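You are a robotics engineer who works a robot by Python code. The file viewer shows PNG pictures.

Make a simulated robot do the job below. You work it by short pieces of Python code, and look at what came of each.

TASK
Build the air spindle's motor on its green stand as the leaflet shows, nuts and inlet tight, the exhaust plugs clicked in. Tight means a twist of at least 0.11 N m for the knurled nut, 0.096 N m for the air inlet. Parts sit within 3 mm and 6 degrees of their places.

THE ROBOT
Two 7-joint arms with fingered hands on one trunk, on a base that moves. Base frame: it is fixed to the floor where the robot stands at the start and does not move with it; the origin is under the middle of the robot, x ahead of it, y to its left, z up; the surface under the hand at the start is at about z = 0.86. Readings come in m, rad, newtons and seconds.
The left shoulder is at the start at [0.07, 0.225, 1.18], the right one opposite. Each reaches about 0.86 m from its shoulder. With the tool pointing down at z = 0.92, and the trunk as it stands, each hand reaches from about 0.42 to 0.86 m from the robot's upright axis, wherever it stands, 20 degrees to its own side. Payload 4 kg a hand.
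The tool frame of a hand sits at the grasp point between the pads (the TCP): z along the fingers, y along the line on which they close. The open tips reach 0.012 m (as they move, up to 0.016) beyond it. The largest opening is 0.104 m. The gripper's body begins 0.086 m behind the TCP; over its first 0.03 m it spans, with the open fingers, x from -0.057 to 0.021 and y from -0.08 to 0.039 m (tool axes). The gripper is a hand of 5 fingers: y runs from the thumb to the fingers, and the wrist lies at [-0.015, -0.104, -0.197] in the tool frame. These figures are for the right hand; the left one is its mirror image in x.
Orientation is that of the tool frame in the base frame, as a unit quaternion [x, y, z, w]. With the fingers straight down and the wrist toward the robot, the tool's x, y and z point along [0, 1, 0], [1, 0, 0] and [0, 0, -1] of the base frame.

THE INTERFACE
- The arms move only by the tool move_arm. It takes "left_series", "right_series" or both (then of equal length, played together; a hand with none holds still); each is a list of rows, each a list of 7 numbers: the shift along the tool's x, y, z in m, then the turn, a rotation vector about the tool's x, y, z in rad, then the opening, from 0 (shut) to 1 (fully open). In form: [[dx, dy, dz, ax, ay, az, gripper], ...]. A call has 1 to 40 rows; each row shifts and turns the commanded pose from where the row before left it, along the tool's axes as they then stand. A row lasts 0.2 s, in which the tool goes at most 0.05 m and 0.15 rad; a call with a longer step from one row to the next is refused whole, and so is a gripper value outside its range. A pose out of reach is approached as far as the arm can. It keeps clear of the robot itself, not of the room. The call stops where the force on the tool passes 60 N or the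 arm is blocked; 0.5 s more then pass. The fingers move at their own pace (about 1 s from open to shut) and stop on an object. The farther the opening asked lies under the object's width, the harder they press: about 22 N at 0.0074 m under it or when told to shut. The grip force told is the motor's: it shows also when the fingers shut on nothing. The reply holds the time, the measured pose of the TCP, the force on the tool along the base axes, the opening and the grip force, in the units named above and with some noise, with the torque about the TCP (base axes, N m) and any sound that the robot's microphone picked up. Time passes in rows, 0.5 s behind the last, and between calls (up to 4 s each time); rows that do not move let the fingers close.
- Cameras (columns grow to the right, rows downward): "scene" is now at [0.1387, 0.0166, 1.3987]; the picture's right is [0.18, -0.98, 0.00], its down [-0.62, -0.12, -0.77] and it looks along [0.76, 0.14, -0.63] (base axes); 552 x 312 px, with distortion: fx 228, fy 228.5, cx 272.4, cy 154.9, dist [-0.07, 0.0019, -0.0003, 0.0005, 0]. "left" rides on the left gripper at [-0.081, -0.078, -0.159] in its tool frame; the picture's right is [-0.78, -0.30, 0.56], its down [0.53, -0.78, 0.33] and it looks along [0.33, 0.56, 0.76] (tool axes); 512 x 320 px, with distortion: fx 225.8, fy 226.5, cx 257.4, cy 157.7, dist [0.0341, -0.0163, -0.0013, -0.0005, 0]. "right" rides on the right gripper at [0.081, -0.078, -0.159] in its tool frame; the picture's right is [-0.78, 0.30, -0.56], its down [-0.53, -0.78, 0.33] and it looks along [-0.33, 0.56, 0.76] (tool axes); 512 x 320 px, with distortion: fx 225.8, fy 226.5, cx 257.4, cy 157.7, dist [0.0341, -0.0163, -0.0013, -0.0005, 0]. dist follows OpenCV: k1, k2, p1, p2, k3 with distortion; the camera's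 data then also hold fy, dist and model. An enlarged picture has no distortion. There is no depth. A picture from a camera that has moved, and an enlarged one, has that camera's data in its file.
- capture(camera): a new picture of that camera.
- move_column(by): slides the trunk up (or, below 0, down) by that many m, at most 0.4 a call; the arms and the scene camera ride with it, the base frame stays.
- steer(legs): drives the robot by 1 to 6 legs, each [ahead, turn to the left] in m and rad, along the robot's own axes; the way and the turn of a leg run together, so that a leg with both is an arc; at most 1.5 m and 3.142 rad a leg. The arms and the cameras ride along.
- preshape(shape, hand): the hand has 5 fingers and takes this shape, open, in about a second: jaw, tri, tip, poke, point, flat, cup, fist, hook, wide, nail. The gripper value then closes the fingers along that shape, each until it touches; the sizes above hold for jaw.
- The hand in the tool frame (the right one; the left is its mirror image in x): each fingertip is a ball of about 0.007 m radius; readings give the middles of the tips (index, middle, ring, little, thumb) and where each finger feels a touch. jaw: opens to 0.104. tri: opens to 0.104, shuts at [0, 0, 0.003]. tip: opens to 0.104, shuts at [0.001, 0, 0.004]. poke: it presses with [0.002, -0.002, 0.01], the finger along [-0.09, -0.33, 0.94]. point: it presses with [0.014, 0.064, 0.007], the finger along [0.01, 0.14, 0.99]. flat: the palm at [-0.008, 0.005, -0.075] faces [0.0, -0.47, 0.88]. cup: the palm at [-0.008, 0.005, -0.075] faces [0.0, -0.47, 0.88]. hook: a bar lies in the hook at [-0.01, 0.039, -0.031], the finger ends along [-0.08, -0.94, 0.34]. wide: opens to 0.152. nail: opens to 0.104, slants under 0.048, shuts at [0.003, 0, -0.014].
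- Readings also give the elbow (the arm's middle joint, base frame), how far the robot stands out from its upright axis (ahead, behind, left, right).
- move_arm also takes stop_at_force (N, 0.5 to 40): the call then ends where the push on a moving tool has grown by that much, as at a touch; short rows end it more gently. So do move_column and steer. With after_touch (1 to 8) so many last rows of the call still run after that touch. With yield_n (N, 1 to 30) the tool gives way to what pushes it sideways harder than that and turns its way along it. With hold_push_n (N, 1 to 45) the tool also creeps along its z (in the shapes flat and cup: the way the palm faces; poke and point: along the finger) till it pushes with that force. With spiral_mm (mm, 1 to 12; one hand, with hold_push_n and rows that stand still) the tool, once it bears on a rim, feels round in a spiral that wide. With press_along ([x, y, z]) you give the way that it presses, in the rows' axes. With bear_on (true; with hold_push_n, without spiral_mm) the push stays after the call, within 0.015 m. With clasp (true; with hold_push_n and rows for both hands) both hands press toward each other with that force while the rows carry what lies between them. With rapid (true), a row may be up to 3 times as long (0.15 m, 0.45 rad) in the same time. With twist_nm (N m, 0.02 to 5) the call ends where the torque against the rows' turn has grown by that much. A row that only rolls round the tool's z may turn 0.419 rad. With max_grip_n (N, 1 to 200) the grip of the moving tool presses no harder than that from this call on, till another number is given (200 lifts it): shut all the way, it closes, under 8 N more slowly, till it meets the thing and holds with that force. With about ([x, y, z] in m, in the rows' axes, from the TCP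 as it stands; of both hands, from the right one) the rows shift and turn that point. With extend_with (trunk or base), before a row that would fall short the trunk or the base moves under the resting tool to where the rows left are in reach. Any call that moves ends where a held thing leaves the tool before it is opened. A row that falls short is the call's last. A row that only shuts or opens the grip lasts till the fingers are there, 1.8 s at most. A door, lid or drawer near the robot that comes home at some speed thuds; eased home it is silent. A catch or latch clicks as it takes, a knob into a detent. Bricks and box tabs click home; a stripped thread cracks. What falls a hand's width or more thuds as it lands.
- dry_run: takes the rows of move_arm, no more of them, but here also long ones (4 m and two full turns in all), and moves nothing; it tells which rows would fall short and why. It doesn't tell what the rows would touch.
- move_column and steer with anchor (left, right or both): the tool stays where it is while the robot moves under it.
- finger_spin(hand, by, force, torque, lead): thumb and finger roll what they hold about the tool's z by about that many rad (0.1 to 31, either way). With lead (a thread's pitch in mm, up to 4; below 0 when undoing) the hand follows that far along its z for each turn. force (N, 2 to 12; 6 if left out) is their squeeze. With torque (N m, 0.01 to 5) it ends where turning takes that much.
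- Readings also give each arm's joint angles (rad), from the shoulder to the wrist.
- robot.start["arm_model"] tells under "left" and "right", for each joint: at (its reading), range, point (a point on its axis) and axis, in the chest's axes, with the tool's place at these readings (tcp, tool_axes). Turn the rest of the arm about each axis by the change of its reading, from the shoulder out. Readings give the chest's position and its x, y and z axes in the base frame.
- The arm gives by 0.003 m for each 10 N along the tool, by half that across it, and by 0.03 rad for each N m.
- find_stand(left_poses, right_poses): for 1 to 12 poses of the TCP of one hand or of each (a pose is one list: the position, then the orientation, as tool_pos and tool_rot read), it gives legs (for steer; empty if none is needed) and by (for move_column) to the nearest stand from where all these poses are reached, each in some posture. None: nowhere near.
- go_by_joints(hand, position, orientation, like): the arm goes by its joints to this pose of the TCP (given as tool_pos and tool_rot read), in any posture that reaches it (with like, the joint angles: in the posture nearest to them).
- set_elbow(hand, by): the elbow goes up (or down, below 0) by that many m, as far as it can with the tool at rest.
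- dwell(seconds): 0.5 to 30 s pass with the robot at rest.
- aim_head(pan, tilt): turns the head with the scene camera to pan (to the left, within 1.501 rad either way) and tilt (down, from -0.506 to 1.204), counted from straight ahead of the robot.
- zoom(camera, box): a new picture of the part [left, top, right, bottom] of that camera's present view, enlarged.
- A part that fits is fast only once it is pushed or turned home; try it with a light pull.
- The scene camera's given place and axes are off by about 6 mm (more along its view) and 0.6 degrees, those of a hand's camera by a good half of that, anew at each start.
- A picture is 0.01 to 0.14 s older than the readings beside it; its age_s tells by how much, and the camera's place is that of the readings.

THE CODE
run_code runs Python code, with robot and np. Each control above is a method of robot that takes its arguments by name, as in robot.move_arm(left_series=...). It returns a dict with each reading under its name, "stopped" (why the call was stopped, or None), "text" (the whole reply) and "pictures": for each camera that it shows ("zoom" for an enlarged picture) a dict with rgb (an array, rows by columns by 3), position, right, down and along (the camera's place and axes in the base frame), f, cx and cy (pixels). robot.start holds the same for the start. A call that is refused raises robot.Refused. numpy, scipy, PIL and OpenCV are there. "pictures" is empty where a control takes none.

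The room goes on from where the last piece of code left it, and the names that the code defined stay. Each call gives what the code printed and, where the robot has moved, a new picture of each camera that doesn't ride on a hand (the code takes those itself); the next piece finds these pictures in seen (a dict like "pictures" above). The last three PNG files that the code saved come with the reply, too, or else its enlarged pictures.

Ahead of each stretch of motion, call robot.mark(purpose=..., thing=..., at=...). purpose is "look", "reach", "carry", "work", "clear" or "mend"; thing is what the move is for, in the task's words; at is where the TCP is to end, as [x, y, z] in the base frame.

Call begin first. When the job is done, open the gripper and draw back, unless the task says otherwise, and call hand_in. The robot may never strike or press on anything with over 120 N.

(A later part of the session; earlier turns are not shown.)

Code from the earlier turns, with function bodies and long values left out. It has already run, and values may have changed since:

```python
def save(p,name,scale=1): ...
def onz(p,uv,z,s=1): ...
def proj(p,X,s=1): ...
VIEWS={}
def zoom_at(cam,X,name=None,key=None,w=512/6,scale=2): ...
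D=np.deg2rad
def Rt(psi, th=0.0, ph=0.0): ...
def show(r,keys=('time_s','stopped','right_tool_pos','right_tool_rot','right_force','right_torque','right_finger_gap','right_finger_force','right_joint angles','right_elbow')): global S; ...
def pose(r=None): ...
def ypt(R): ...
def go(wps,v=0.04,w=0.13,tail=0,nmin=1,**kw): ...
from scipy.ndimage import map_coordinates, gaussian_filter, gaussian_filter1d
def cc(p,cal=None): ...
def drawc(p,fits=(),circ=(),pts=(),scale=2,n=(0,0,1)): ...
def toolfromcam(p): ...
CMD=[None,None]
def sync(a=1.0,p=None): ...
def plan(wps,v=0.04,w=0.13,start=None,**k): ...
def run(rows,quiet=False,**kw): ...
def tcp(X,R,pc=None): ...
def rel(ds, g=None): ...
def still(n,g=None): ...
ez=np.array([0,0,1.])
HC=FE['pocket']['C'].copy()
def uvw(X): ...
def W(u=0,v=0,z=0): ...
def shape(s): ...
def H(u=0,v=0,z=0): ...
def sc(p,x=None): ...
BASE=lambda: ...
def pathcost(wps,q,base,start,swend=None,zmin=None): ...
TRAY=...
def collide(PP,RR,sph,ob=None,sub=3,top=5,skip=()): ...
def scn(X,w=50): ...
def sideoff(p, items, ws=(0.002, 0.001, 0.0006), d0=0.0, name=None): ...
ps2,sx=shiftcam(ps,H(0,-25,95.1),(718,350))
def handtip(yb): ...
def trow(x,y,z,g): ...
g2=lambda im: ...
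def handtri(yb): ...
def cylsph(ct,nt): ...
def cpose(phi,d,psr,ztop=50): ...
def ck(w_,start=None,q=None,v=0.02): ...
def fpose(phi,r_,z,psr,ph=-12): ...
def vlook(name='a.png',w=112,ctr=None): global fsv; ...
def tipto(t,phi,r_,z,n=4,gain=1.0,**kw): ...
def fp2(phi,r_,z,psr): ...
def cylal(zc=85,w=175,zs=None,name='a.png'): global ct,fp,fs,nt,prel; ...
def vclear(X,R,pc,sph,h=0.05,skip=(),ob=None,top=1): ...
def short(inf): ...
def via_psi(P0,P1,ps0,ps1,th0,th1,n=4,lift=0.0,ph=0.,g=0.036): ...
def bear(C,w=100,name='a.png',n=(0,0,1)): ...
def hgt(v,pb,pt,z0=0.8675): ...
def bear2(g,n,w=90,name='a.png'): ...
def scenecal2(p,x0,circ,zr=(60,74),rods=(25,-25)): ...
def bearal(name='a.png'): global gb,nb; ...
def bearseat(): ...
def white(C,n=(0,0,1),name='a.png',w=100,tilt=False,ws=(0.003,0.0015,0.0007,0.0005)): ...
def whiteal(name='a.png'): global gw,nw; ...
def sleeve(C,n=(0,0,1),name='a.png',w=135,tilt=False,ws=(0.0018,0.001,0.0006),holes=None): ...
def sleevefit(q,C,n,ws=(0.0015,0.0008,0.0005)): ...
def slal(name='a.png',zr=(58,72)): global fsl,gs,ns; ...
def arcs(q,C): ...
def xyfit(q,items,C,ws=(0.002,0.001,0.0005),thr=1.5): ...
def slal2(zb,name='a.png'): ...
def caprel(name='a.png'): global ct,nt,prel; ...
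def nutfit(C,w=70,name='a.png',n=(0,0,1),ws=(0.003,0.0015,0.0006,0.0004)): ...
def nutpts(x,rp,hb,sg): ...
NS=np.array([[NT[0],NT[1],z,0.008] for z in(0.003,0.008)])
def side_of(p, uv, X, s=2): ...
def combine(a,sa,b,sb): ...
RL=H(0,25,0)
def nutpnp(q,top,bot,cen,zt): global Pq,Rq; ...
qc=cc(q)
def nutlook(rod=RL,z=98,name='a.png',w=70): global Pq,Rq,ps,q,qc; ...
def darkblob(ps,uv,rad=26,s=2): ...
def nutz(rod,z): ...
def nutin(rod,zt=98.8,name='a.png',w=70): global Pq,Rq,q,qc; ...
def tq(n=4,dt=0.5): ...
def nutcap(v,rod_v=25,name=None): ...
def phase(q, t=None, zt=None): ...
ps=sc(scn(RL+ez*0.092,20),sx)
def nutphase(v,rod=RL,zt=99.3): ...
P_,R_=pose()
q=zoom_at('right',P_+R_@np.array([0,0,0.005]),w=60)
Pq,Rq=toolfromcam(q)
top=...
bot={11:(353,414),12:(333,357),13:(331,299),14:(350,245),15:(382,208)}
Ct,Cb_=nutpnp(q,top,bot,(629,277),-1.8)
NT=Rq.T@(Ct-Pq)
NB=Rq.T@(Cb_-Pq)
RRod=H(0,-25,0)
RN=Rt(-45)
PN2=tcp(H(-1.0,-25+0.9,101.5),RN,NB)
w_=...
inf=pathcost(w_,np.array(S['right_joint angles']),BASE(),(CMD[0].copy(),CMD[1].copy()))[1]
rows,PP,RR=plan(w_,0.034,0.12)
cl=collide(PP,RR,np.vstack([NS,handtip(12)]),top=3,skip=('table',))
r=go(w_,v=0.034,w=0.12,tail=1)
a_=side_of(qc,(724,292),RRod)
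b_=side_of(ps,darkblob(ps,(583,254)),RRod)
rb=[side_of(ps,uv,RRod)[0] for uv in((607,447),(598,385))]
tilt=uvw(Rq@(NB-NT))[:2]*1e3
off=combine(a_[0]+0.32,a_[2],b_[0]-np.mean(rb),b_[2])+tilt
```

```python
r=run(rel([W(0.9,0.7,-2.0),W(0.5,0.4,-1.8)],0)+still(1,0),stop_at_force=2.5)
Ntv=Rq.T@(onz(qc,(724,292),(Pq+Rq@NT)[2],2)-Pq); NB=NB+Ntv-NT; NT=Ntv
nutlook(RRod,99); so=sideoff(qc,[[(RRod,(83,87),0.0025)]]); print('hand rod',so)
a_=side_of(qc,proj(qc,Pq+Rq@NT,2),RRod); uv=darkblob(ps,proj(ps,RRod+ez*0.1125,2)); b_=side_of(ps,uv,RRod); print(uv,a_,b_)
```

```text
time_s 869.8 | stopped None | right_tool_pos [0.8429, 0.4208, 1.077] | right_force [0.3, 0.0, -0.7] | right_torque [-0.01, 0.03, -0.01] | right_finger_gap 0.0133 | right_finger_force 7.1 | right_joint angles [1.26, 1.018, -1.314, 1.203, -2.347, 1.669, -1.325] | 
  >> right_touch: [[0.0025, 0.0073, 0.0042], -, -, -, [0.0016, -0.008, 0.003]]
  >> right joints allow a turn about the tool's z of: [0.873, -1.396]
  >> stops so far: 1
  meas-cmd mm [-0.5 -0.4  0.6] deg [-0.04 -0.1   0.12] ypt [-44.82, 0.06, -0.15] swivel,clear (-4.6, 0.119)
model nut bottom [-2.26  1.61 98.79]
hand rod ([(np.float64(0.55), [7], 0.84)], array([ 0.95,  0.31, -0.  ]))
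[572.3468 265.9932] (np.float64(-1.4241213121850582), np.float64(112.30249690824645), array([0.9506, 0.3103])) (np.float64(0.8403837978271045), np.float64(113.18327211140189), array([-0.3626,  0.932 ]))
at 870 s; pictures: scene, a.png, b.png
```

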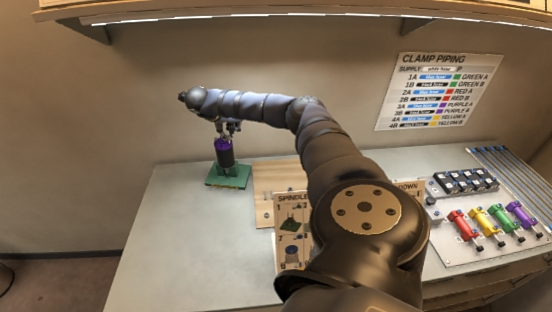

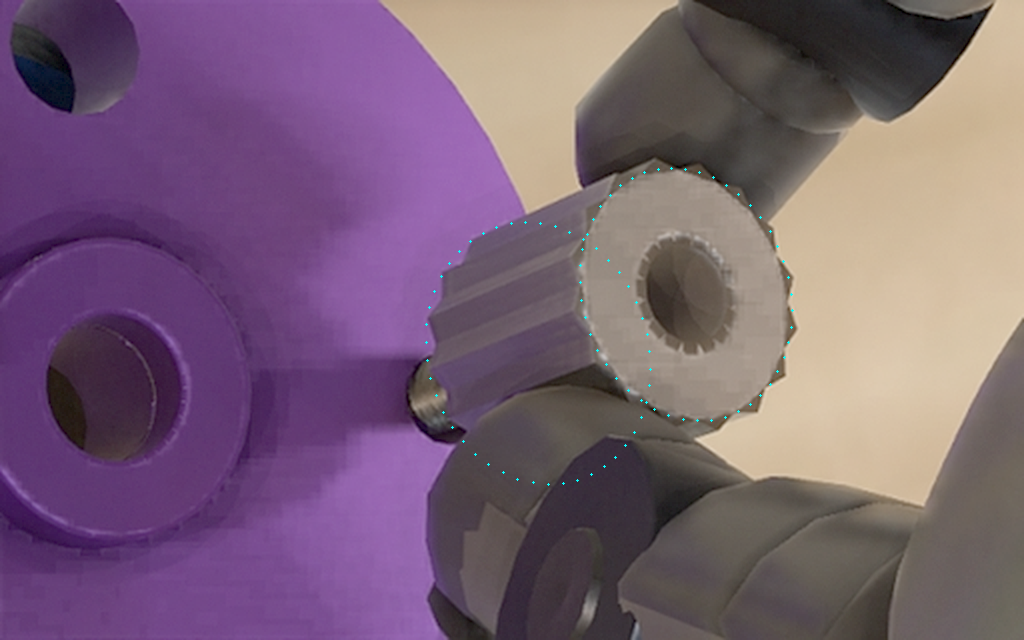

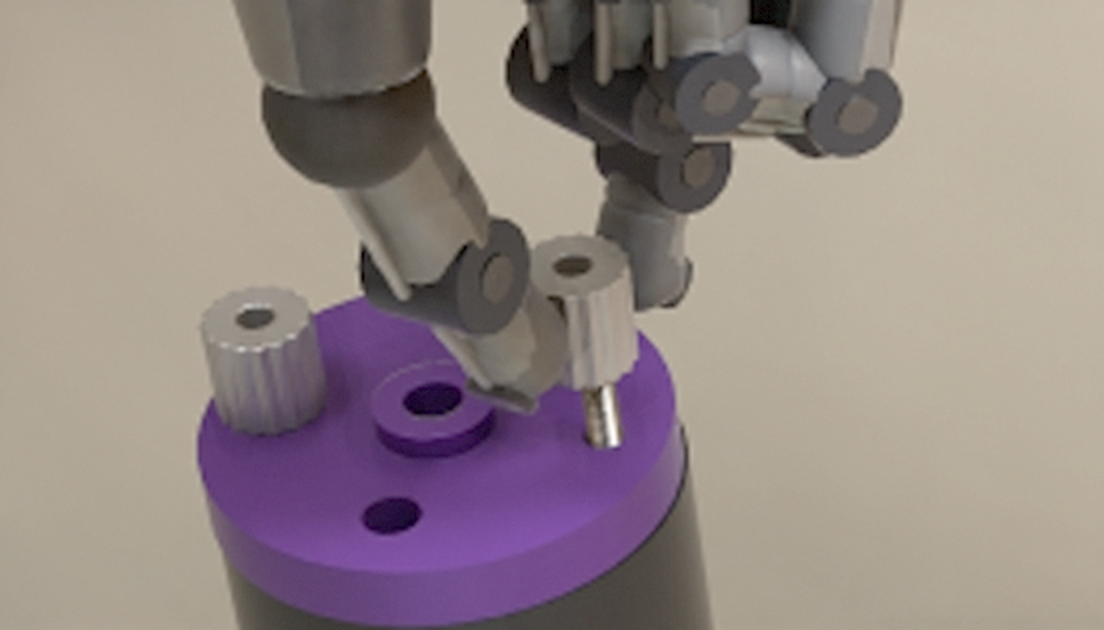

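```python
rod_h=side_of(qc,(444,399),RRod)[0]+0.55; rod_s=side_of(ps,(605,441),RRod)[0]-0.1
off=combine(a_[0]-rod_h,a_[2],b_[0]-rod_s,b_[2])+tilt*0.7; print(rod_h,rod_s,off); assert np.abs(off).max()<1.6
z0=pose()[0][2]
r=run(rel([W(-0.75*off[0],-0.75*off[1],-1.2),W(0,0,-1.2),W(0,0,-1.0),W(0,0,-0.8),W(0,0,-0.8),W(0,0,-0.8),W(0,0,-0.7),W(0,0,-0.7)],0)+still(1,0),stop_at_force=2.2)
print('sank',(z0-pose()[0][2])*1e3,r.get('right_touch'))
nutlook(RRod,96); h=nutz(RRod,106.5)
```

```text
-1.8984988439306931 0.16519718167489292 [-0.02    1.0349]
time_s 871.8 | stopped None | right_tool_pos [0.8415, 0.4208, 1.0679] | right_force [0.9, 0.5, -0.4] | right_torque [0.02, 0.01, -0.01] | right_finger_gap 0.0133 | right_finger_force 7.2 | right_joint angles [1.246, 1.016, -1.318, 1.201, -2.349, 1.655, -1.314] | 
  >> right_touch: [[0.0024, 0.0066, 0.0042], -, -, -, [0.0014, -0.008, 0.0019]]
  >> right joints allow a turn about the tool's z of: [0.873, -1.396]
  >> stops so far: 1
  meas-cmd mm [-1.6  0.4 -1.3] deg [-0.04 -0.1   0.12] ypt [-44.82, 0.06, -0.15] swivel,clear (-4.1, 0.117)
sank 9.099999999999886 [[0.0024, 0.0066, 0.0042], None, None, None, [0.0014, -0.008, 0.0019]]
model nut bottom [-1.57  0.53 90.42]
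scene: nut top hole [580.1 293.8] side 0.24 height 105.16
at 872 s; pictures: scene, a.png, b.png
```

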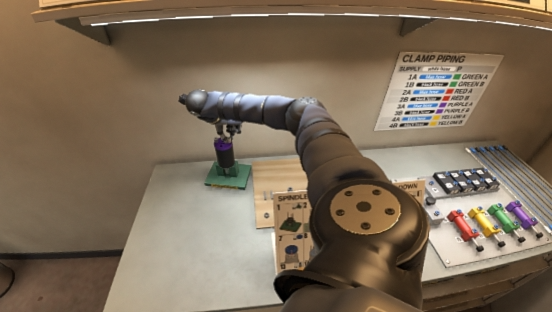

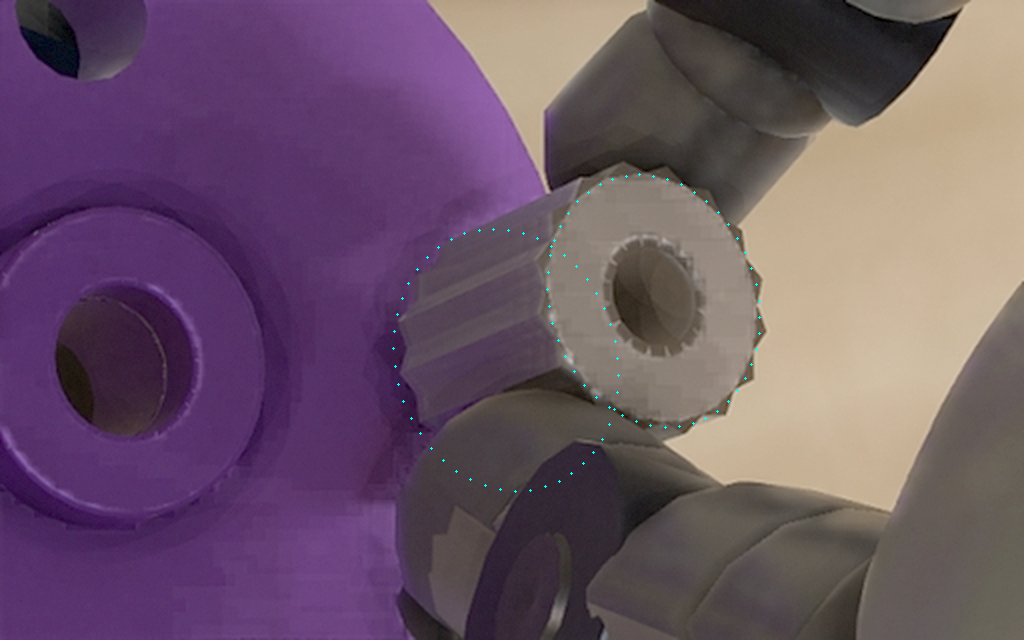

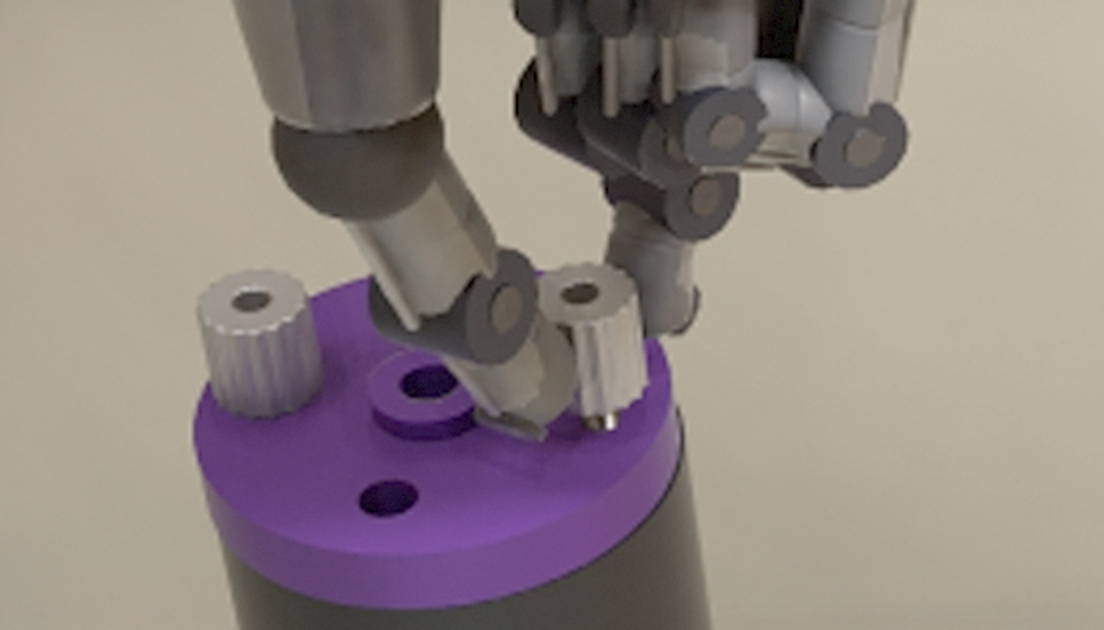

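```python
r=run(rel([W(0,0,-0.8)]*6,0),stop_at_force=2.0); print(r.get('right_touch'))
nutlook(RRod,94); h=nutz(RRod,101.5)
```

```text
time_s 873.4 | stopped stopped in row 6 (right hand): the force on the tool changed by as much as was asked; the commanded pose now lies on the row's line, as far along as the tool got | right_tool_pos [0.842, 0.4212, 1.0664] | right_force [-0.3, -1.1, -1.1] | right_torque [-0.06, -0.01, 0.0] | right_finger_gap 0.0134 | right_finger_force 7.4 | right_joint angles [1.243, 1.014, -1.319, 1.197, -2.349, 1.649, -1.312] | 
  >> right_touch: [[0.0021, 0.0066, 0.0041], -, -, -, [0.0019, -0.0087, 0.0025]]
  >> right joints allow a turn about the tool's z of: [0.873, -1.396]
  >> stops so far: 1
  >> stopped in row 6 (right hand): the force on the tool changed by as much as was asked; the commanded pose now lies on the row's line, as far along as the tool got
  meas-cmd mm [-1.1  0.8  2. ] deg [-0.04 -0.1   0.12] ypt [-44.82, 0.06, -0.15] swivel,clear (-4.0, 0.116)
[[0.0021, 0.0066, 0.0041], None, None, None, [0.0019, -0.0087, 0.0025]]
model nut bottom [-1.88  2.39 86.01]
scene: nut top hole [584.2 300.8] side -0.03 height 101.84
at 873 s; pictures: scene, a.png, b.png
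```

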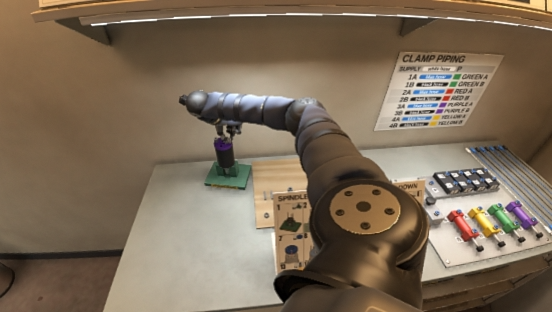

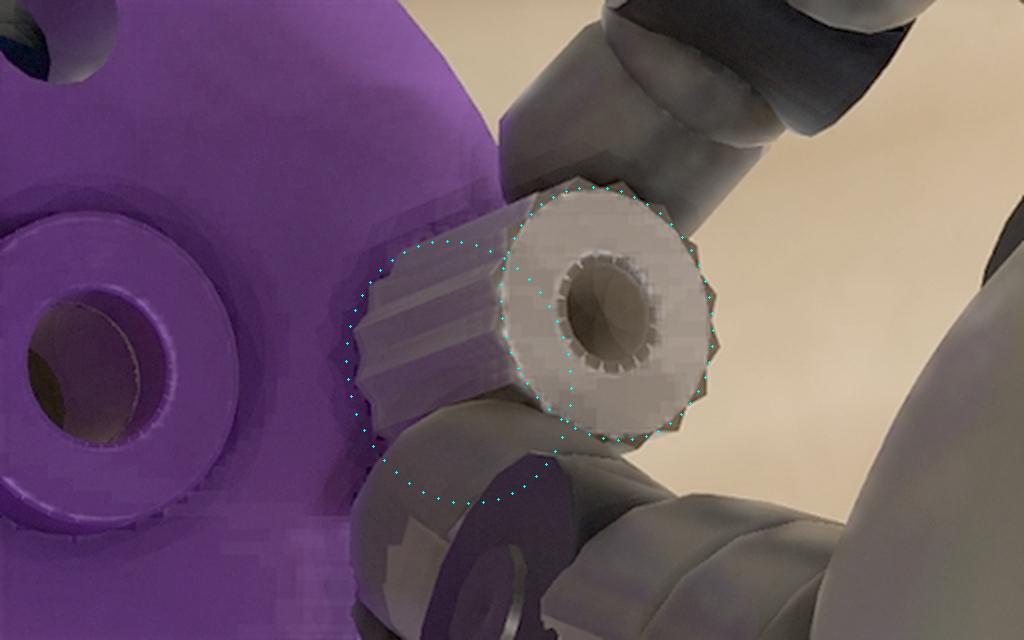

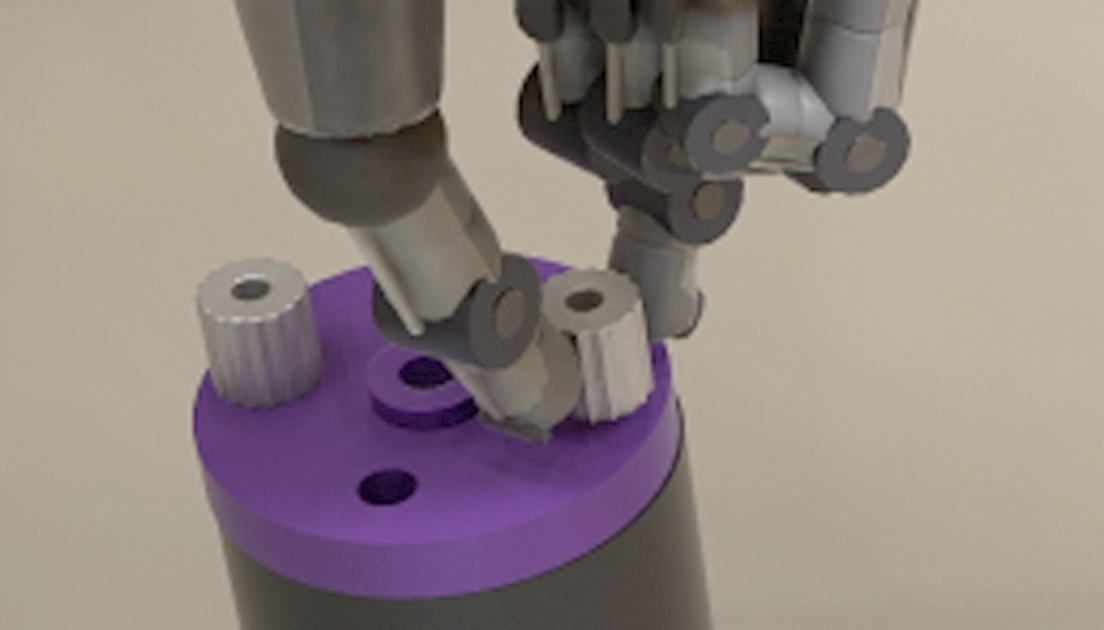

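```python
robot.mark(purpose='work',thing='knurled nut (second)',at=[float(x) for x in pose()[0]-ez*0.0027])
r=show(robot.finger_spin(hand='right',by=20,force=6,torque=0.045,lead=0.75)); print(ypt(pose()[1]),r['right_fingertips'][0],r['right_fingertips'][4],r.get('right_touch'))
sync(1)
t=nutin(RRod,zt=99.3); VIEWS['n2_t0']=q; print(phase(q,t)); _=nutcap(q,-25)
ps=sc(scn(H(0,-10,92),20),sx); save({'rgb':g2(ps['rgb'])},'b.png',2)
h=nutz(RRod,99.2); h=nutz(RL,99); print('plug hole',side_of(ps,darkblob(ps,proj(ps,H(-22,0,82.8),2),40),H(-22,0,0))[:2])
```

```text
time_s 926.9 | stopped None | right_tool_pos [0.8422, 0.4205, 1.0627] | right_tool_rot [0.923, 0.384, 0.001, 0.001] | right_force [-0.4, 0.3, 0.0] | right_torque [-0.01, 0.01, -0.01] | right_finger_gap 0.0203 | right_finger_force 0.0 | right_joint angles [1.237, 1.014, -1.319, 1.197, -2.349, 1.646, -1.311] | right_elbow [0.5836, 0.2277, 1.2902] | 
  >> stops so far: 1
  >> fingers rolled: 20.054
  >> strokes: 27
(np.float64(-44.82), np.float64(0.06), np.float64(-0.15)) [0.0077, 0.0142, 0.0041] [-0.0061, -0.0157, 0.0021] None
nut top [-1.45  1.43 99.3 ] [22, 22] in tool [ 1.51 -0.02 -1.03]
(np.float64(13.0), np.float64(12.9), np.float64(4.1))
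cap [-1.63  0.78 83.  ] [0, 16, 18] nut [601.8 315.6] [28, 18] side 0.46 height over cap 15.53
scene: nut top hole [685.7 317.9] side 0.06 height 98.63
scene: nut top hole [350.2 288.9] side -0.14 height 99.01
plug hole (np.float64(0.39955268428377927), np.float64(82.64282519404765))
at 927 s; pictures: scene, a.png, b.png
```

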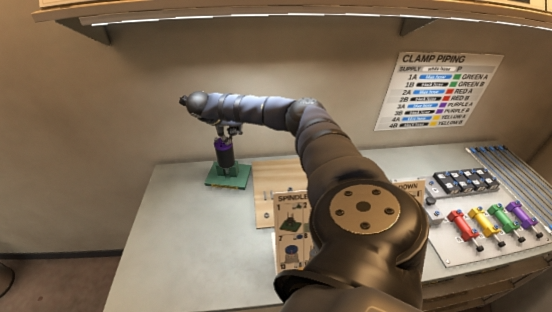

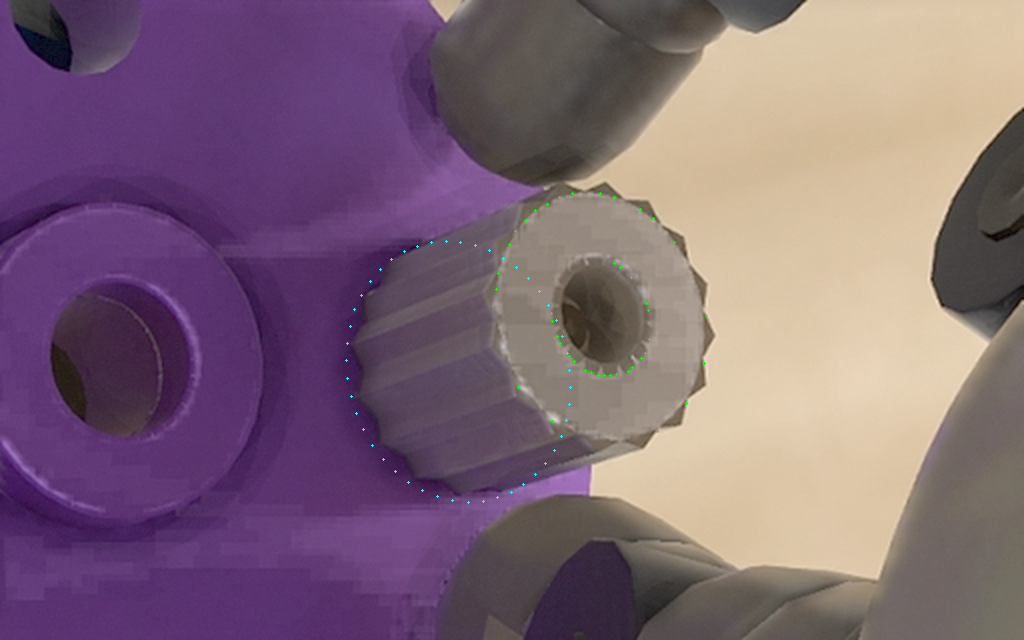

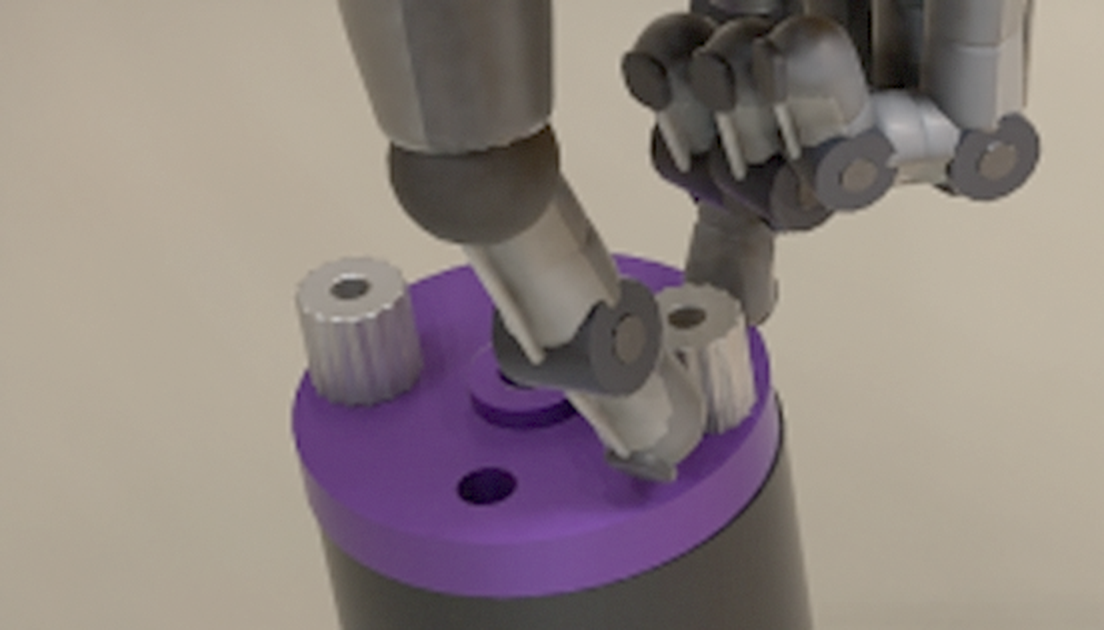

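```python
TRAY['nutR']=(*H(0,-25)[:2],0.008,HC[2]+0.099)
NG=np.array([0.0,0.0012,-0.0010]); Xn=H(-1.0,-25+0.8,99.2); Rg=Rt(-16); Pg=Xn-Rg@NG
robot.mark(purpose='reach',thing='knurled nut (three-finger grip to tighten)',at=[float(x) for x in Pg])
r=run([trow(0,0,-1.5,30)]); w_=[(CMD[0]+ez*0.014,CMD[1],0.032),(Pg+ez*0.038,Rg,0.034)]
r=go(w_,v=0.02,w=0.13); assert not r['stopped']
shape('tri')
r=run(rel([[0,0,-0.004],[0,0,-0.008],[0,0,-0.006]],0.032)+still(1,0.032)); print(r['right_fingertips'])
t=nutin(RRod,zt=99.2,w=90)
```

```text
time_s 927.6 | stopped None | right_tool_pos [0.8412, 0.4208, 1.0644] | right_force [-0.7, 0.1, 0.0] | right_torque [0.01, -0.03, -0.01] | right_finger_gap 0.0278 | right_finger_force 0.1 | right_joint angles [1.241, 1.014, -1.319, 1.197, -2.349, 1.648, -1.311] | 
  >> right joints allow a turn about the tool's z of: [0.873, -1.396]
  >> stops so far: 1
  meas-cmd mm [-1.   0.3  0.2] deg [0. 0. 0.] ypt [-44.82, 0.06, -0.15] swivel,clear (-4.0, 0.116)
time_s 929.3 | stopped None | right_tool_pos [0.8403, 0.4212, 1.1018] | right_force [0.0, -1.1, -0.3] | right_torque [0.01, 0.0, -0.02] | right_finger_gap 0.0326 | right_finger_force 0.1 | right_joint angles [1.264, 1.199, -1.311, 1.429, -2.314, 1.415, -1.712] | 
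  >> right joints allow a turn about the tool's z of: [1.396, -0.873]
  >> stops so far: 1
  meas-cmd mm [-0.8 -0.4  1.6] deg [-0.16  0.02  0.22] ypt [-15.78, -0.16, -0.02] swivel,clear (-2.8, 0.133)
time_s 930.2 | stopped None | right_tool_pos [0.8403, 0.4209, 1.1017] | right_force [0.2, -0.9, 0.0] | right_finger_gap 0.0927 | 
  >> stops so far: 1
[[0.0078, 0.0585, 0.0025], [-0.0103, 0.0527, 0.0038], [-0.0251, -0.0073, -0.0548], [-0.0361, -0.0081, -0.062], [0.0006, -0.0588, 0.0017]]
time_s 931.8 | stopped None | right_tool_pos [0.8401, 0.4217, 1.0834] | right_force [0.1, -0.4, -0.8] | right_torque [0.01, 0.04, -0.04] | right_finger_gap 0.0327 | right_finger_force 0.1 | right_joint angles [1.232, 1.192, -1.319, 1.417, -2.325, 1.381, -1.689] | 
  >> right joints allow a turn about the tool's z of: [1.396, -0.873]
  >> stops so far: 1
  meas-cmd mm [-1.   0.1  1.2] deg [-0.16  0.02  0.22] ypt [-15.78, -0.16, -0.02] swivel,clear (-1.6, 0.129)
[[0.0092, 0.024, 0.0043], [-0.0092, 0.0237, 0.0038], [-0.0251, -0.0073, -0.0548], [-0.0361, -0.0081, -0.062], [0.0008, -0.0247, 0.0027]]
nut top [-1.72  1.27 99.2 ] [30, 45] in tool [ 0.09  2.84 20.33]
at 932 s; pictures: scene, a.png
```

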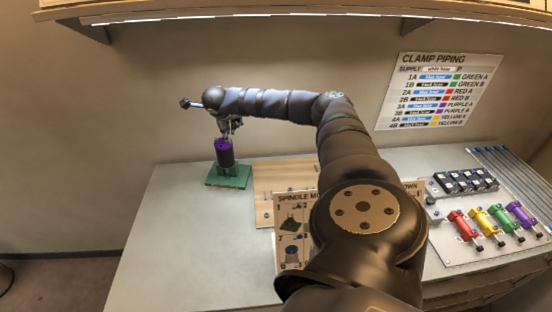

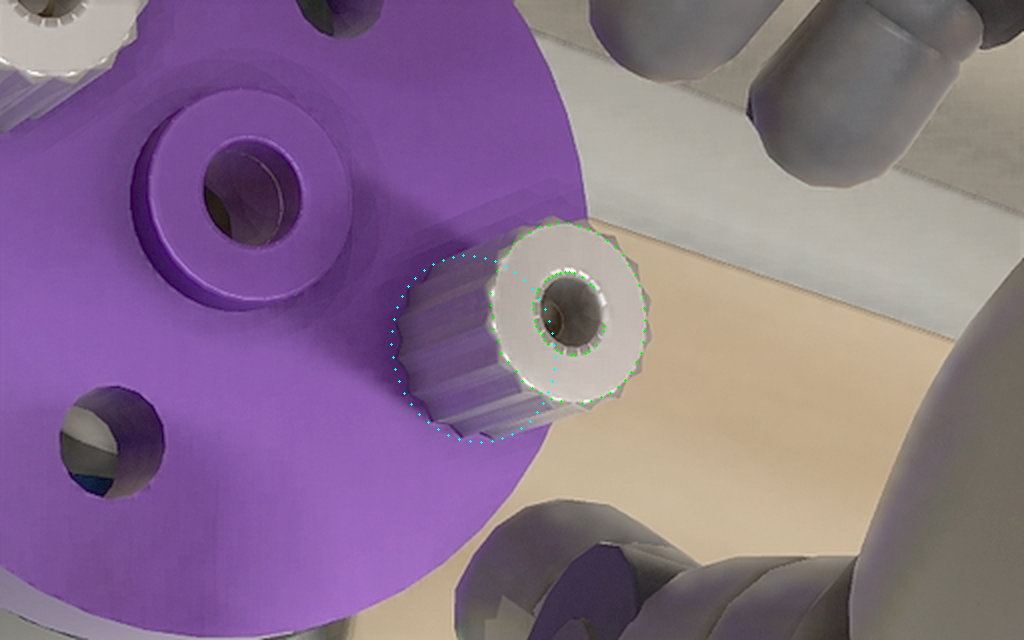

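```python
dz=20.6
r=run([trow(0,0.8,dz*0.42,30),trow(0,0.5,dz*0.32,27),trow(0,0,dz*0.17,25),trow(0,0,dz*0.09,23)],stop_at_force=3); print(r.get('right_touch'))
t=nutin(RRod,zt=99.2,name='b.png'); print(phase(q,t))
assert abs(t[0])<0.002 and abs(t[1]-0.0012)<0.002
r=run(still(2,0.0),max_grip_n=7); print(r['right_fingertips'],r.get('right_touch'))
t=nutin(RRod,zt=99.2); print(phase(q,t))
```

```text
time_s 933.3 | stopped None | right_tool_pos [0.8414, 0.4218, 1.0632] | right_force [1.0, -0.2, 0.0] | right_torque [-0.03, 0.03, 0.0] | right_finger_gap 0.0227 | right_finger_force 0.1 | right_joint angles [1.199, 1.182, -1.332, 1.396, -2.337, 1.339, -1.667] | 
  >> right joints allow a turn about the tool's z of: [1.396, -0.873]
  >> stops so far: 1
  meas-cmd mm [-1.   0.5  1.6] deg [-0.16  0.02  0.22] ypt [-15.78, -0.16, -0.02] swivel,clear (-0.2, 0.123)
None
nut top [-0.83 -1.01 99.2 ] [25, 27] in tool [ 0.56  1.38 -0.64]
(np.float64(19.9), np.float64(13.3), np.float64(3.7))
time_s 935.3 | stopped None | right_tool_pos [0.8412, 0.4219, 1.0633] | right_force [1.3, -1.6, 1.5] | right_torque [0.02, -0.03, -0.03] | right_finger_gap 0.0051 | right_finger_force 6.4 | right_joint angles [1.199, 1.18, -1.332, 1.396, -2.339, 1.34, -1.663] | 
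  >> right_mean force: [0.42, -0.17, 0.54]
  >> right_touch: [[0.0065, 0.0077, 0.0047], [-0.0038, 0.0076, 0.004], -, -, [0.0006, -0.0074, 0.0033]]
  >> right joints allow a turn about the tool's z of: [1.222, -0.873]
  >> stops so far: 1
  meas-cmd mm [-1.2  0.6  1.7] deg [ 0.   -0.    0.15] ypt [-15.85, -0.0, -0.0] swivel,clear (-0.2, 0.123)
[[0.0087, 0.0105, 0.0055], [-0.0087, 0.0102, 0.0042], [-0.0247, -0.0065, -0.064], [-0.0372, -0.007, -0.0683], [-0.0001, -0.0119, 0.0034]] [[0.0065, 0.0077, 0.0047], [-0.0038, 0.0076, 0.004], None, None, [0.0006, -0.0074, 0.0033]]
nut top [-0.88 -0.88 99.2 ] [21, 28] in tool [ 0.64  1.51 -0.62]
(np.float64(19.7), np.float64(13.2), np.float64(0.9))
at 935 s; pictures: scene, b.png, a.png
```

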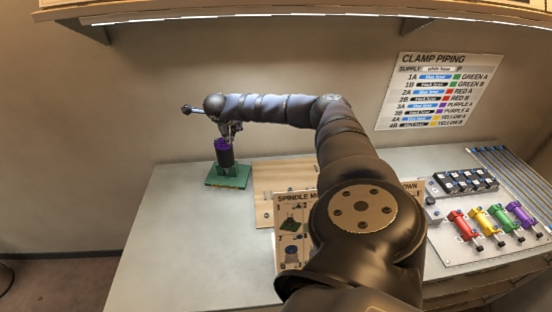

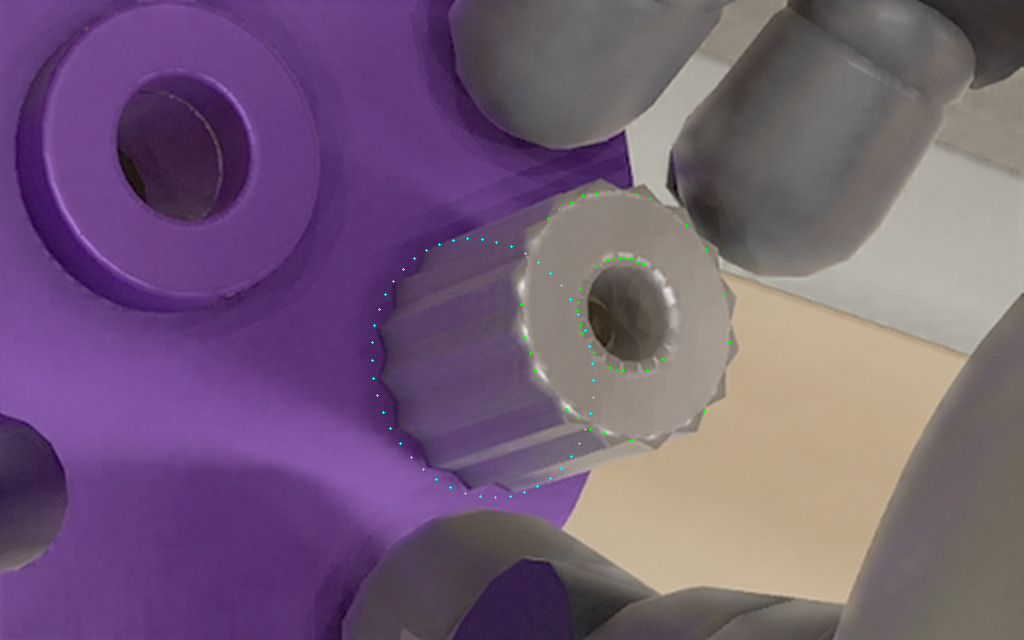

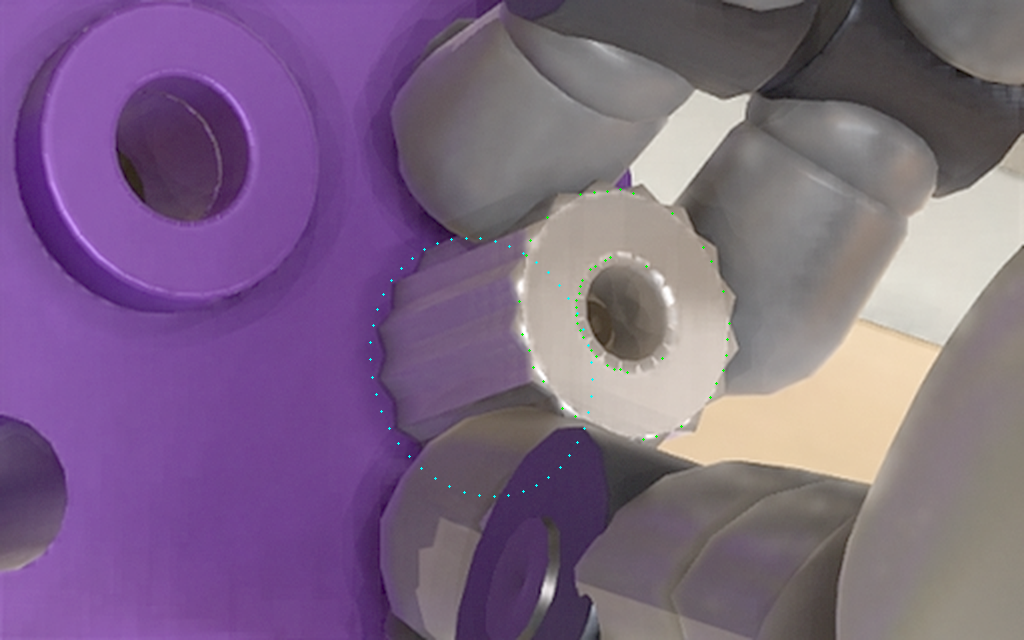

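```python
robot.mark(purpose='work',thing='knurled nut (second)',at=[float(x) for x in pose()[0]])
r=run(still(2,0.0),max_grip_n=14); print(r['right_fingertips'][:2],r['right_fingertips'][4],r.get('right_touch'))
assert np.linalg.norm(r['right_mean force'])<4 and r['right_fingertips'][0][1]>0.007
r=run(still(3,0.0),max_grip_n=21); print(r['right_fingertips'][:2],r['right_fingertips'][4],r.get('right_touch'))
T0=tq(3)
t=nutin(RRod,zt=99.2); VIEWS['n2_t1']=q
```

```text
time_s 936.2 | stopped None | right_tool_pos [0.8419, 0.4213, 1.0626] | right_force [1.3, -1.0, 1.3] | right_torque [0.01, -0.07, 0.0] | right_finger_gap 0.0058 | right_finger_force 14.0 | right_joint angles [1.199, 1.18, -1.332, 1.398, -2.339, 1.34, -1.663] | 
  >> right_mean force: [0.86, -1.24, 1.9]
  >> right_touch: [[0.0073, 0.0073, 0.005], [-0.0049, 0.006, 0.0037], -, -, [-0.0004, -0.0058, 0.0035]]
  >> right joints allow a turn about the tool's z of: [1.222, -0.873]
  >> stops so far: 1
  meas-cmd mm [-0.5  0.   1. ] deg [ 0.   -0.    0.15] ypt [-15.85, -0.0, -0.0] swivel,clear (-0.2, 0.123)
[[0.0087, 0.0101, 0.0052], [-0.0092, 0.0085, 0.0029]] [-0.0004, -0.0109, 0.0033] [[0.0073, 0.0073, 0.005], [-0.0049, 0.006, 0.0037], None, None, [-0.0004, -0.0058, 0.0035]]
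time_s 937.3 | stopped None | right_tool_pos [0.8409, 0.4228, 1.0622] | right_force [0.1, 0.3, 1.1] | right_torque [0.0, -0.02, 0.04] | right_finger_gap 0.0047 | right_finger_force 15.0 | right_joint angles [1.199, 1.178, -1.332, 1.398, -2.34, 1.34, -1.665] | 
  >> right_mean force: [0.63, -0.99, 1.3]
  >> right_touch: [[0.0058, 0.0072, 0.0046], [-0.0057, 0.0067, 0.0064], -, -, [-0.0003, -0.0057, 0.0034]]
  >> right joints allow a turn about the tool's z of: [1.222, -0.873]
  >> stops so far: 1
  meas-cmd mm [-1.5  1.5  0.6] deg [-0.16  0.02  0.22] ypt [-15.78, -0.16, -0.02] swivel,clear (-0.3, 0.123)
[[0.0087, 0.0101, 0.0052], [-0.0094, 0.0082, 0.0042]] [-0.0005, -0.0106, 0.0033] [[0.0058, 0.0072, 0.0046], [-0.0057, 0.0067, 0.0064], None, None, [-0.0003, -0.0057, 0.0034]]
torque z [-0.04 -0.01  0.02] mean torque [-0.023 -0.01  -0.01 ] mean force [-0.42 -0.67  0.38]
nut top [-1.42  1.23 99.2 ] [27, 21] in tool [ 0.08  1.61 -1.25]
at 939 s; pictures: scene, a.png
```

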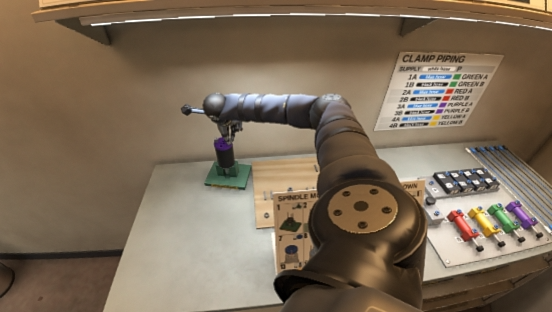

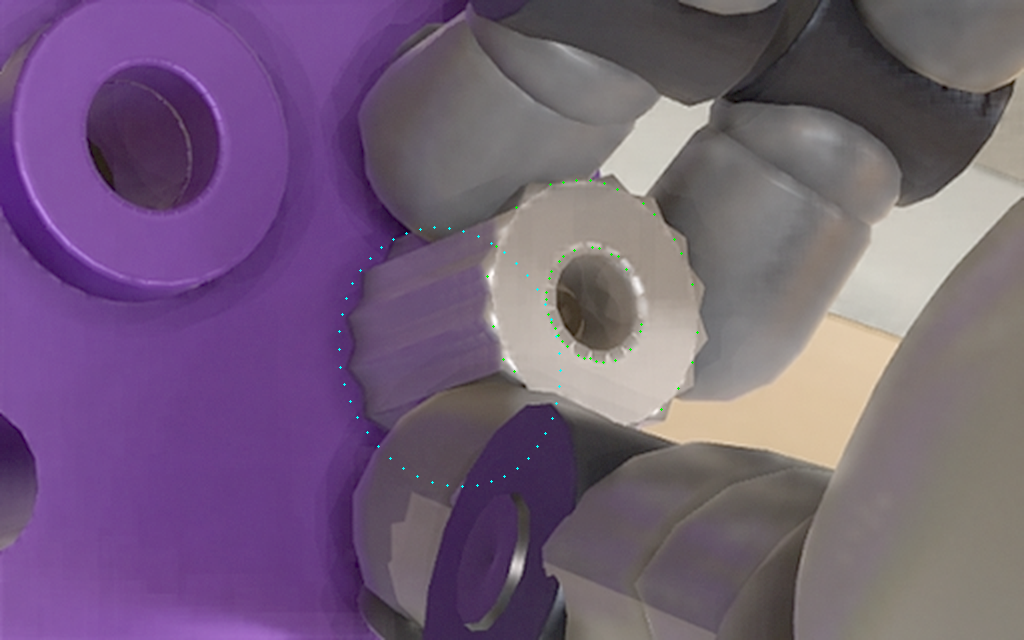

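```python
def topphase(q,t):
    # phase of the knurl tips from the rectified top view (deg clockwise, mod 22.5): tool frame and world
    Pq,Rq=toolfromcam(q); C=Pq+Rq@t; qc=cc(q); im=gaussian_filter(np.asarray(q['rgb']).astype(float),(0.6,0.6,0)); a=np.linspace(0,2*np.pi,720,endpoint=False); out=[]
    def ring(r_,dz):
        uv=proj(qc,C+Rq@np.array([0,0,dz])+(np.c_[np.cos(a),np.sin(a),0*a]*r_)@Rq.T); return np.stack([map_coordinates(im[...,k],[uv[:,1],uv[:,0]],order=1) for k in range(3)],1)
    for dz,ac in((0.0004,165),(0.0158,-44)):
        v=ring(0.0077,dz); o=ring(0.0086,dz); d=np.linalg.norm(v-gaussian_filter(o,(3,0),mode='wrap'),axis=1); d=d-gaussian_filter(d,25,mode='wrap'); m=np.cos(a-D(ac))>0.6
        z=(d*m*np.exp(16j*a)).sum(); ph=np.rad2deg(np.angle(z))/16%22.5; out.append((round(float(ph),1),round(float((ph-ypt(Rq)[0])%22.5),1),round(float(abs(z)/m.sum()),1)))
    return out
print(topphase(q,t))
r=run([[0,0,0,0,0,0.03,0.0]]*10,twist_nm=0.15,about=[0.0002,0.0014,0.0]); print(r['right_fingertips'][:2],r['right_fingertips'][4],r.get('right_touch'))
T1=tq(4)
t=nutin(RRod,zt=99.2); VIEWS['n2_t2']=q; print(topphase(q,t))
```

```text
[(9.7, 3.0, 7.5), (10.4, 3.6, 3.0)]
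time_s 941.3 | stopped None | right_tool_pos [0.843, 0.4278, 1.0622] | right_force [5.0, 8.8, 0.4] | right_torque [-0.05, -0.1, 0.03] | right_finger_gap 0.0036 | right_finger_force 20.6 | right_joint angles [1.22, 1.075, -1.319, 1.288, -2.358, 1.529, -1.44] | 
  >> right_touch: [-, [-0.0038, 0.0114, 0.0102], -, -, [0.0032, -0.002, 0.0011]]
  >> right joints allow a turn about the tool's z of: [1.047, -1.222]
  >> stops so far: 1
  meas-cmd mm [0.5 6.1 0.6] deg [ 0.52 -0.24  0.06] ypt [-33.13, 0.57, 0.08] swivel,clear (-2.8, 0.118)
[[0.0068, -0.0027, -0.0005], [-0.0082, 0.0127, 0.0055]] [0.003, -0.0041, 0.001] [None, [-0.0038, 0.0114, 0.0102], None, None, [0.0032, -0.002, 0.0011]]
torque z [0.09 0.09 0.08 0.11] mean torque [-0.04  -0.13   0.092] mean force [4.62 9.64 0.61]
nut top [-2.51  0.28 99.2 ] [17, 15] in tool [-5.95  3.88 -1.93]
[(22.2, 10.2, 10.3), (7.9, 18.4, 0.8)]
at 943 s; pictures: scene, a.png
```

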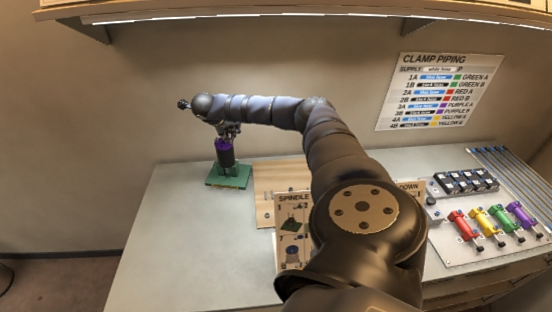

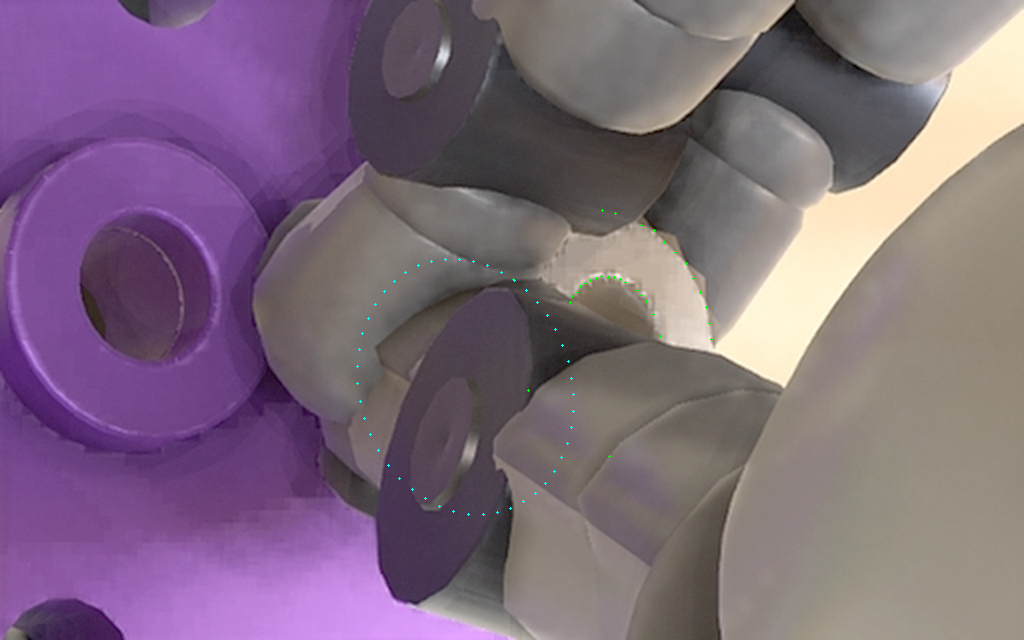

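```python
robot.mark(purpose='mend',thing='knurled nut (three-finger grip slid off; regrip with the pinch)',at=[float(x) for x in H(0,-25,98.5)])
r=run([trow(0,0,0,33)],max_grip_n=7); print(r['right_fingertips'][:2],r['right_fingertips'][4],r.get('right_touch'))
r=run([trow(0,0,-4,34),trow(0,0,-14,34)],stop_at_force=6); sync(1)
NG=np.array([0.0005,-0.0013,-0.0008]); Xn=H(-1.0,-25+0.8,99.2); Rg=Rt(0); Pg=Xn-Rg@NG
r=go([(Pg+ez*0.038,Rg,0.034)],v=0.02,w=0.13); assert not r['stopped']
shape('tip')
r=run(rel([[0,0,-0.004],[0,0,-0.008],[0,0,-0.006]],0.030)+still(1,0.030)); print(r['right_fingertips'][0],r['right_fingertips'][4])
t=nutin(RRod,zt=99.2,w=90); print(topphase(q,t),phase(q,t)); VIEWS['n2_t3']=q
t_,ph_,ps_=nutphase(VIEWS['n2_t0'],RRod); print(ph_,topphase(VIEWS['n2_t0'],t_))
```

```text
time_s 946.1 | stopped None | right_tool_pos [0.8424, 0.4299, 1.0629] | right_force [0.0, -0.6, 0.1] | right_torque [0.03, -0.01, -0.03] | right_finger_gap 0.0342 | right_finger_force 0.1 | right_joint angles [1.222, 1.066, -1.319, 1.286, -2.363, 1.531, -1.438] | 
  >> right_mean force: [0.54, 0.49, -0.19]
  >> right joints allow a turn about the tool's z of: [0.873, -1.222]
  >> stops so far: 1
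  meas-cmd mm [-0.6  2.1  0.7] deg [-0.15 -0.21  0.25] ypt [-32.87, 0.56, -0.17] swivel,clear (-3.0, 0.118)
[[0.0094, 0.023, 0.0026], [-0.0095, 0.0241, 0.0041]] [0.0001, -0.0239, 0.003] None
time_s 947.9 | stopped None | right_tool_pos [0.8406, 0.4217, 1.0787] | right_force [0.8, 0.8, -0.3] | right_torque [-0.02, 0.0, 0.01] | right_finger_gap 0.0352 | right_finger_force 0.0 | right_joint angles [1.246, 1.089, -1.311, 1.309, -2.349, 1.571, -1.459] | 
  >> right joints allow a turn about the tool's z of: [1.047, -1.222]
  >> stops so far: 1
  meas-cmd mm [-2.3 -5.9 -1.5] deg [-0.52  0.24 -0.31] ypt [-33.44, -0.0, -0.0] swivel,clear (-3.7, 0.123)
time_s 949.5 | stopped None | right_tool_pos [0.8439, 0.4217, 1.1014] | right_force [-0.3, -0.4, 0.2] | right_torque [-0.03, -0.02, 0.0] | right_finger_gap 0.0352 | right_finger_force 0.1 | right_joint angles [1.237, 1.269, -1.292, 1.454, -2.25, 1.222, -1.977] | 
  >> right joints allow a turn about the tool's z of: [1.571, -0.698]
  >> stops so far: 1
  meas-cmd mm [0.3 0.9 1. ] deg [-0.    0.16  0.16] ypt [0.16, 0.0, 0.16] swivel,clear (-1.8, 0.136)
time_s 950.4 | stopped None | right_tool_pos [0.844, 0.4218, 1.1013] | right_force [-0.2, 0.6, 0.4] | right_finger_gap 0.0969 | 
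  >> stops so far: 1
[[0.0016, 0.0568, 0.0036], [-0.0088, -0.0043, -0.0448], [-0.0243, -0.0071, -0.056], [-0.0361, -0.0084, -0.0624], [-0.0002, -0.0576, 0.0022]]
time_s 952.0 | stopped None | right_tool_pos [0.8454, 0.4221, 1.0826] | right_force [0.2, 0.1, 0.0] | right_torque [0.01, -0.01, 0.0] | right_finger_gap 0.0408 | right_finger_force 0.0 | right_joint angles [1.203, 1.262, -1.306, 1.442, -2.265, 1.182, -1.948] | 
  >> right joints allow a turn about the tool's z of: [1.571, -0.698]
  >> stops so far: 1
  meas-cmd mm [1.8 1.3 0.2] deg [-0.16 -0.   -0.16] ypt [-0.16, -0.16, -0.0] swivel,clear (-0.2, 0.132)
[-0.0001, 0.0264, 0.0029] [0.0001, -0.0256, 0.0015]
nut top [-1.67  0.36 99.2 ] [26, 41] in tool [ 0.38 -1.72 18.47]
[(20.2, 20.2, 4.9), (2.7, 2.7, 7.0)] (np.float64(8.1), np.float64(8.1), np.float64(0.8))
(np.float64(13.0), np.float64(12.9), np.float64(4.1)) [(0.9, 0.9, 43.6), (3.7, 3.7, 2.0)]
at 952 s; pictures: scene, a.png
```

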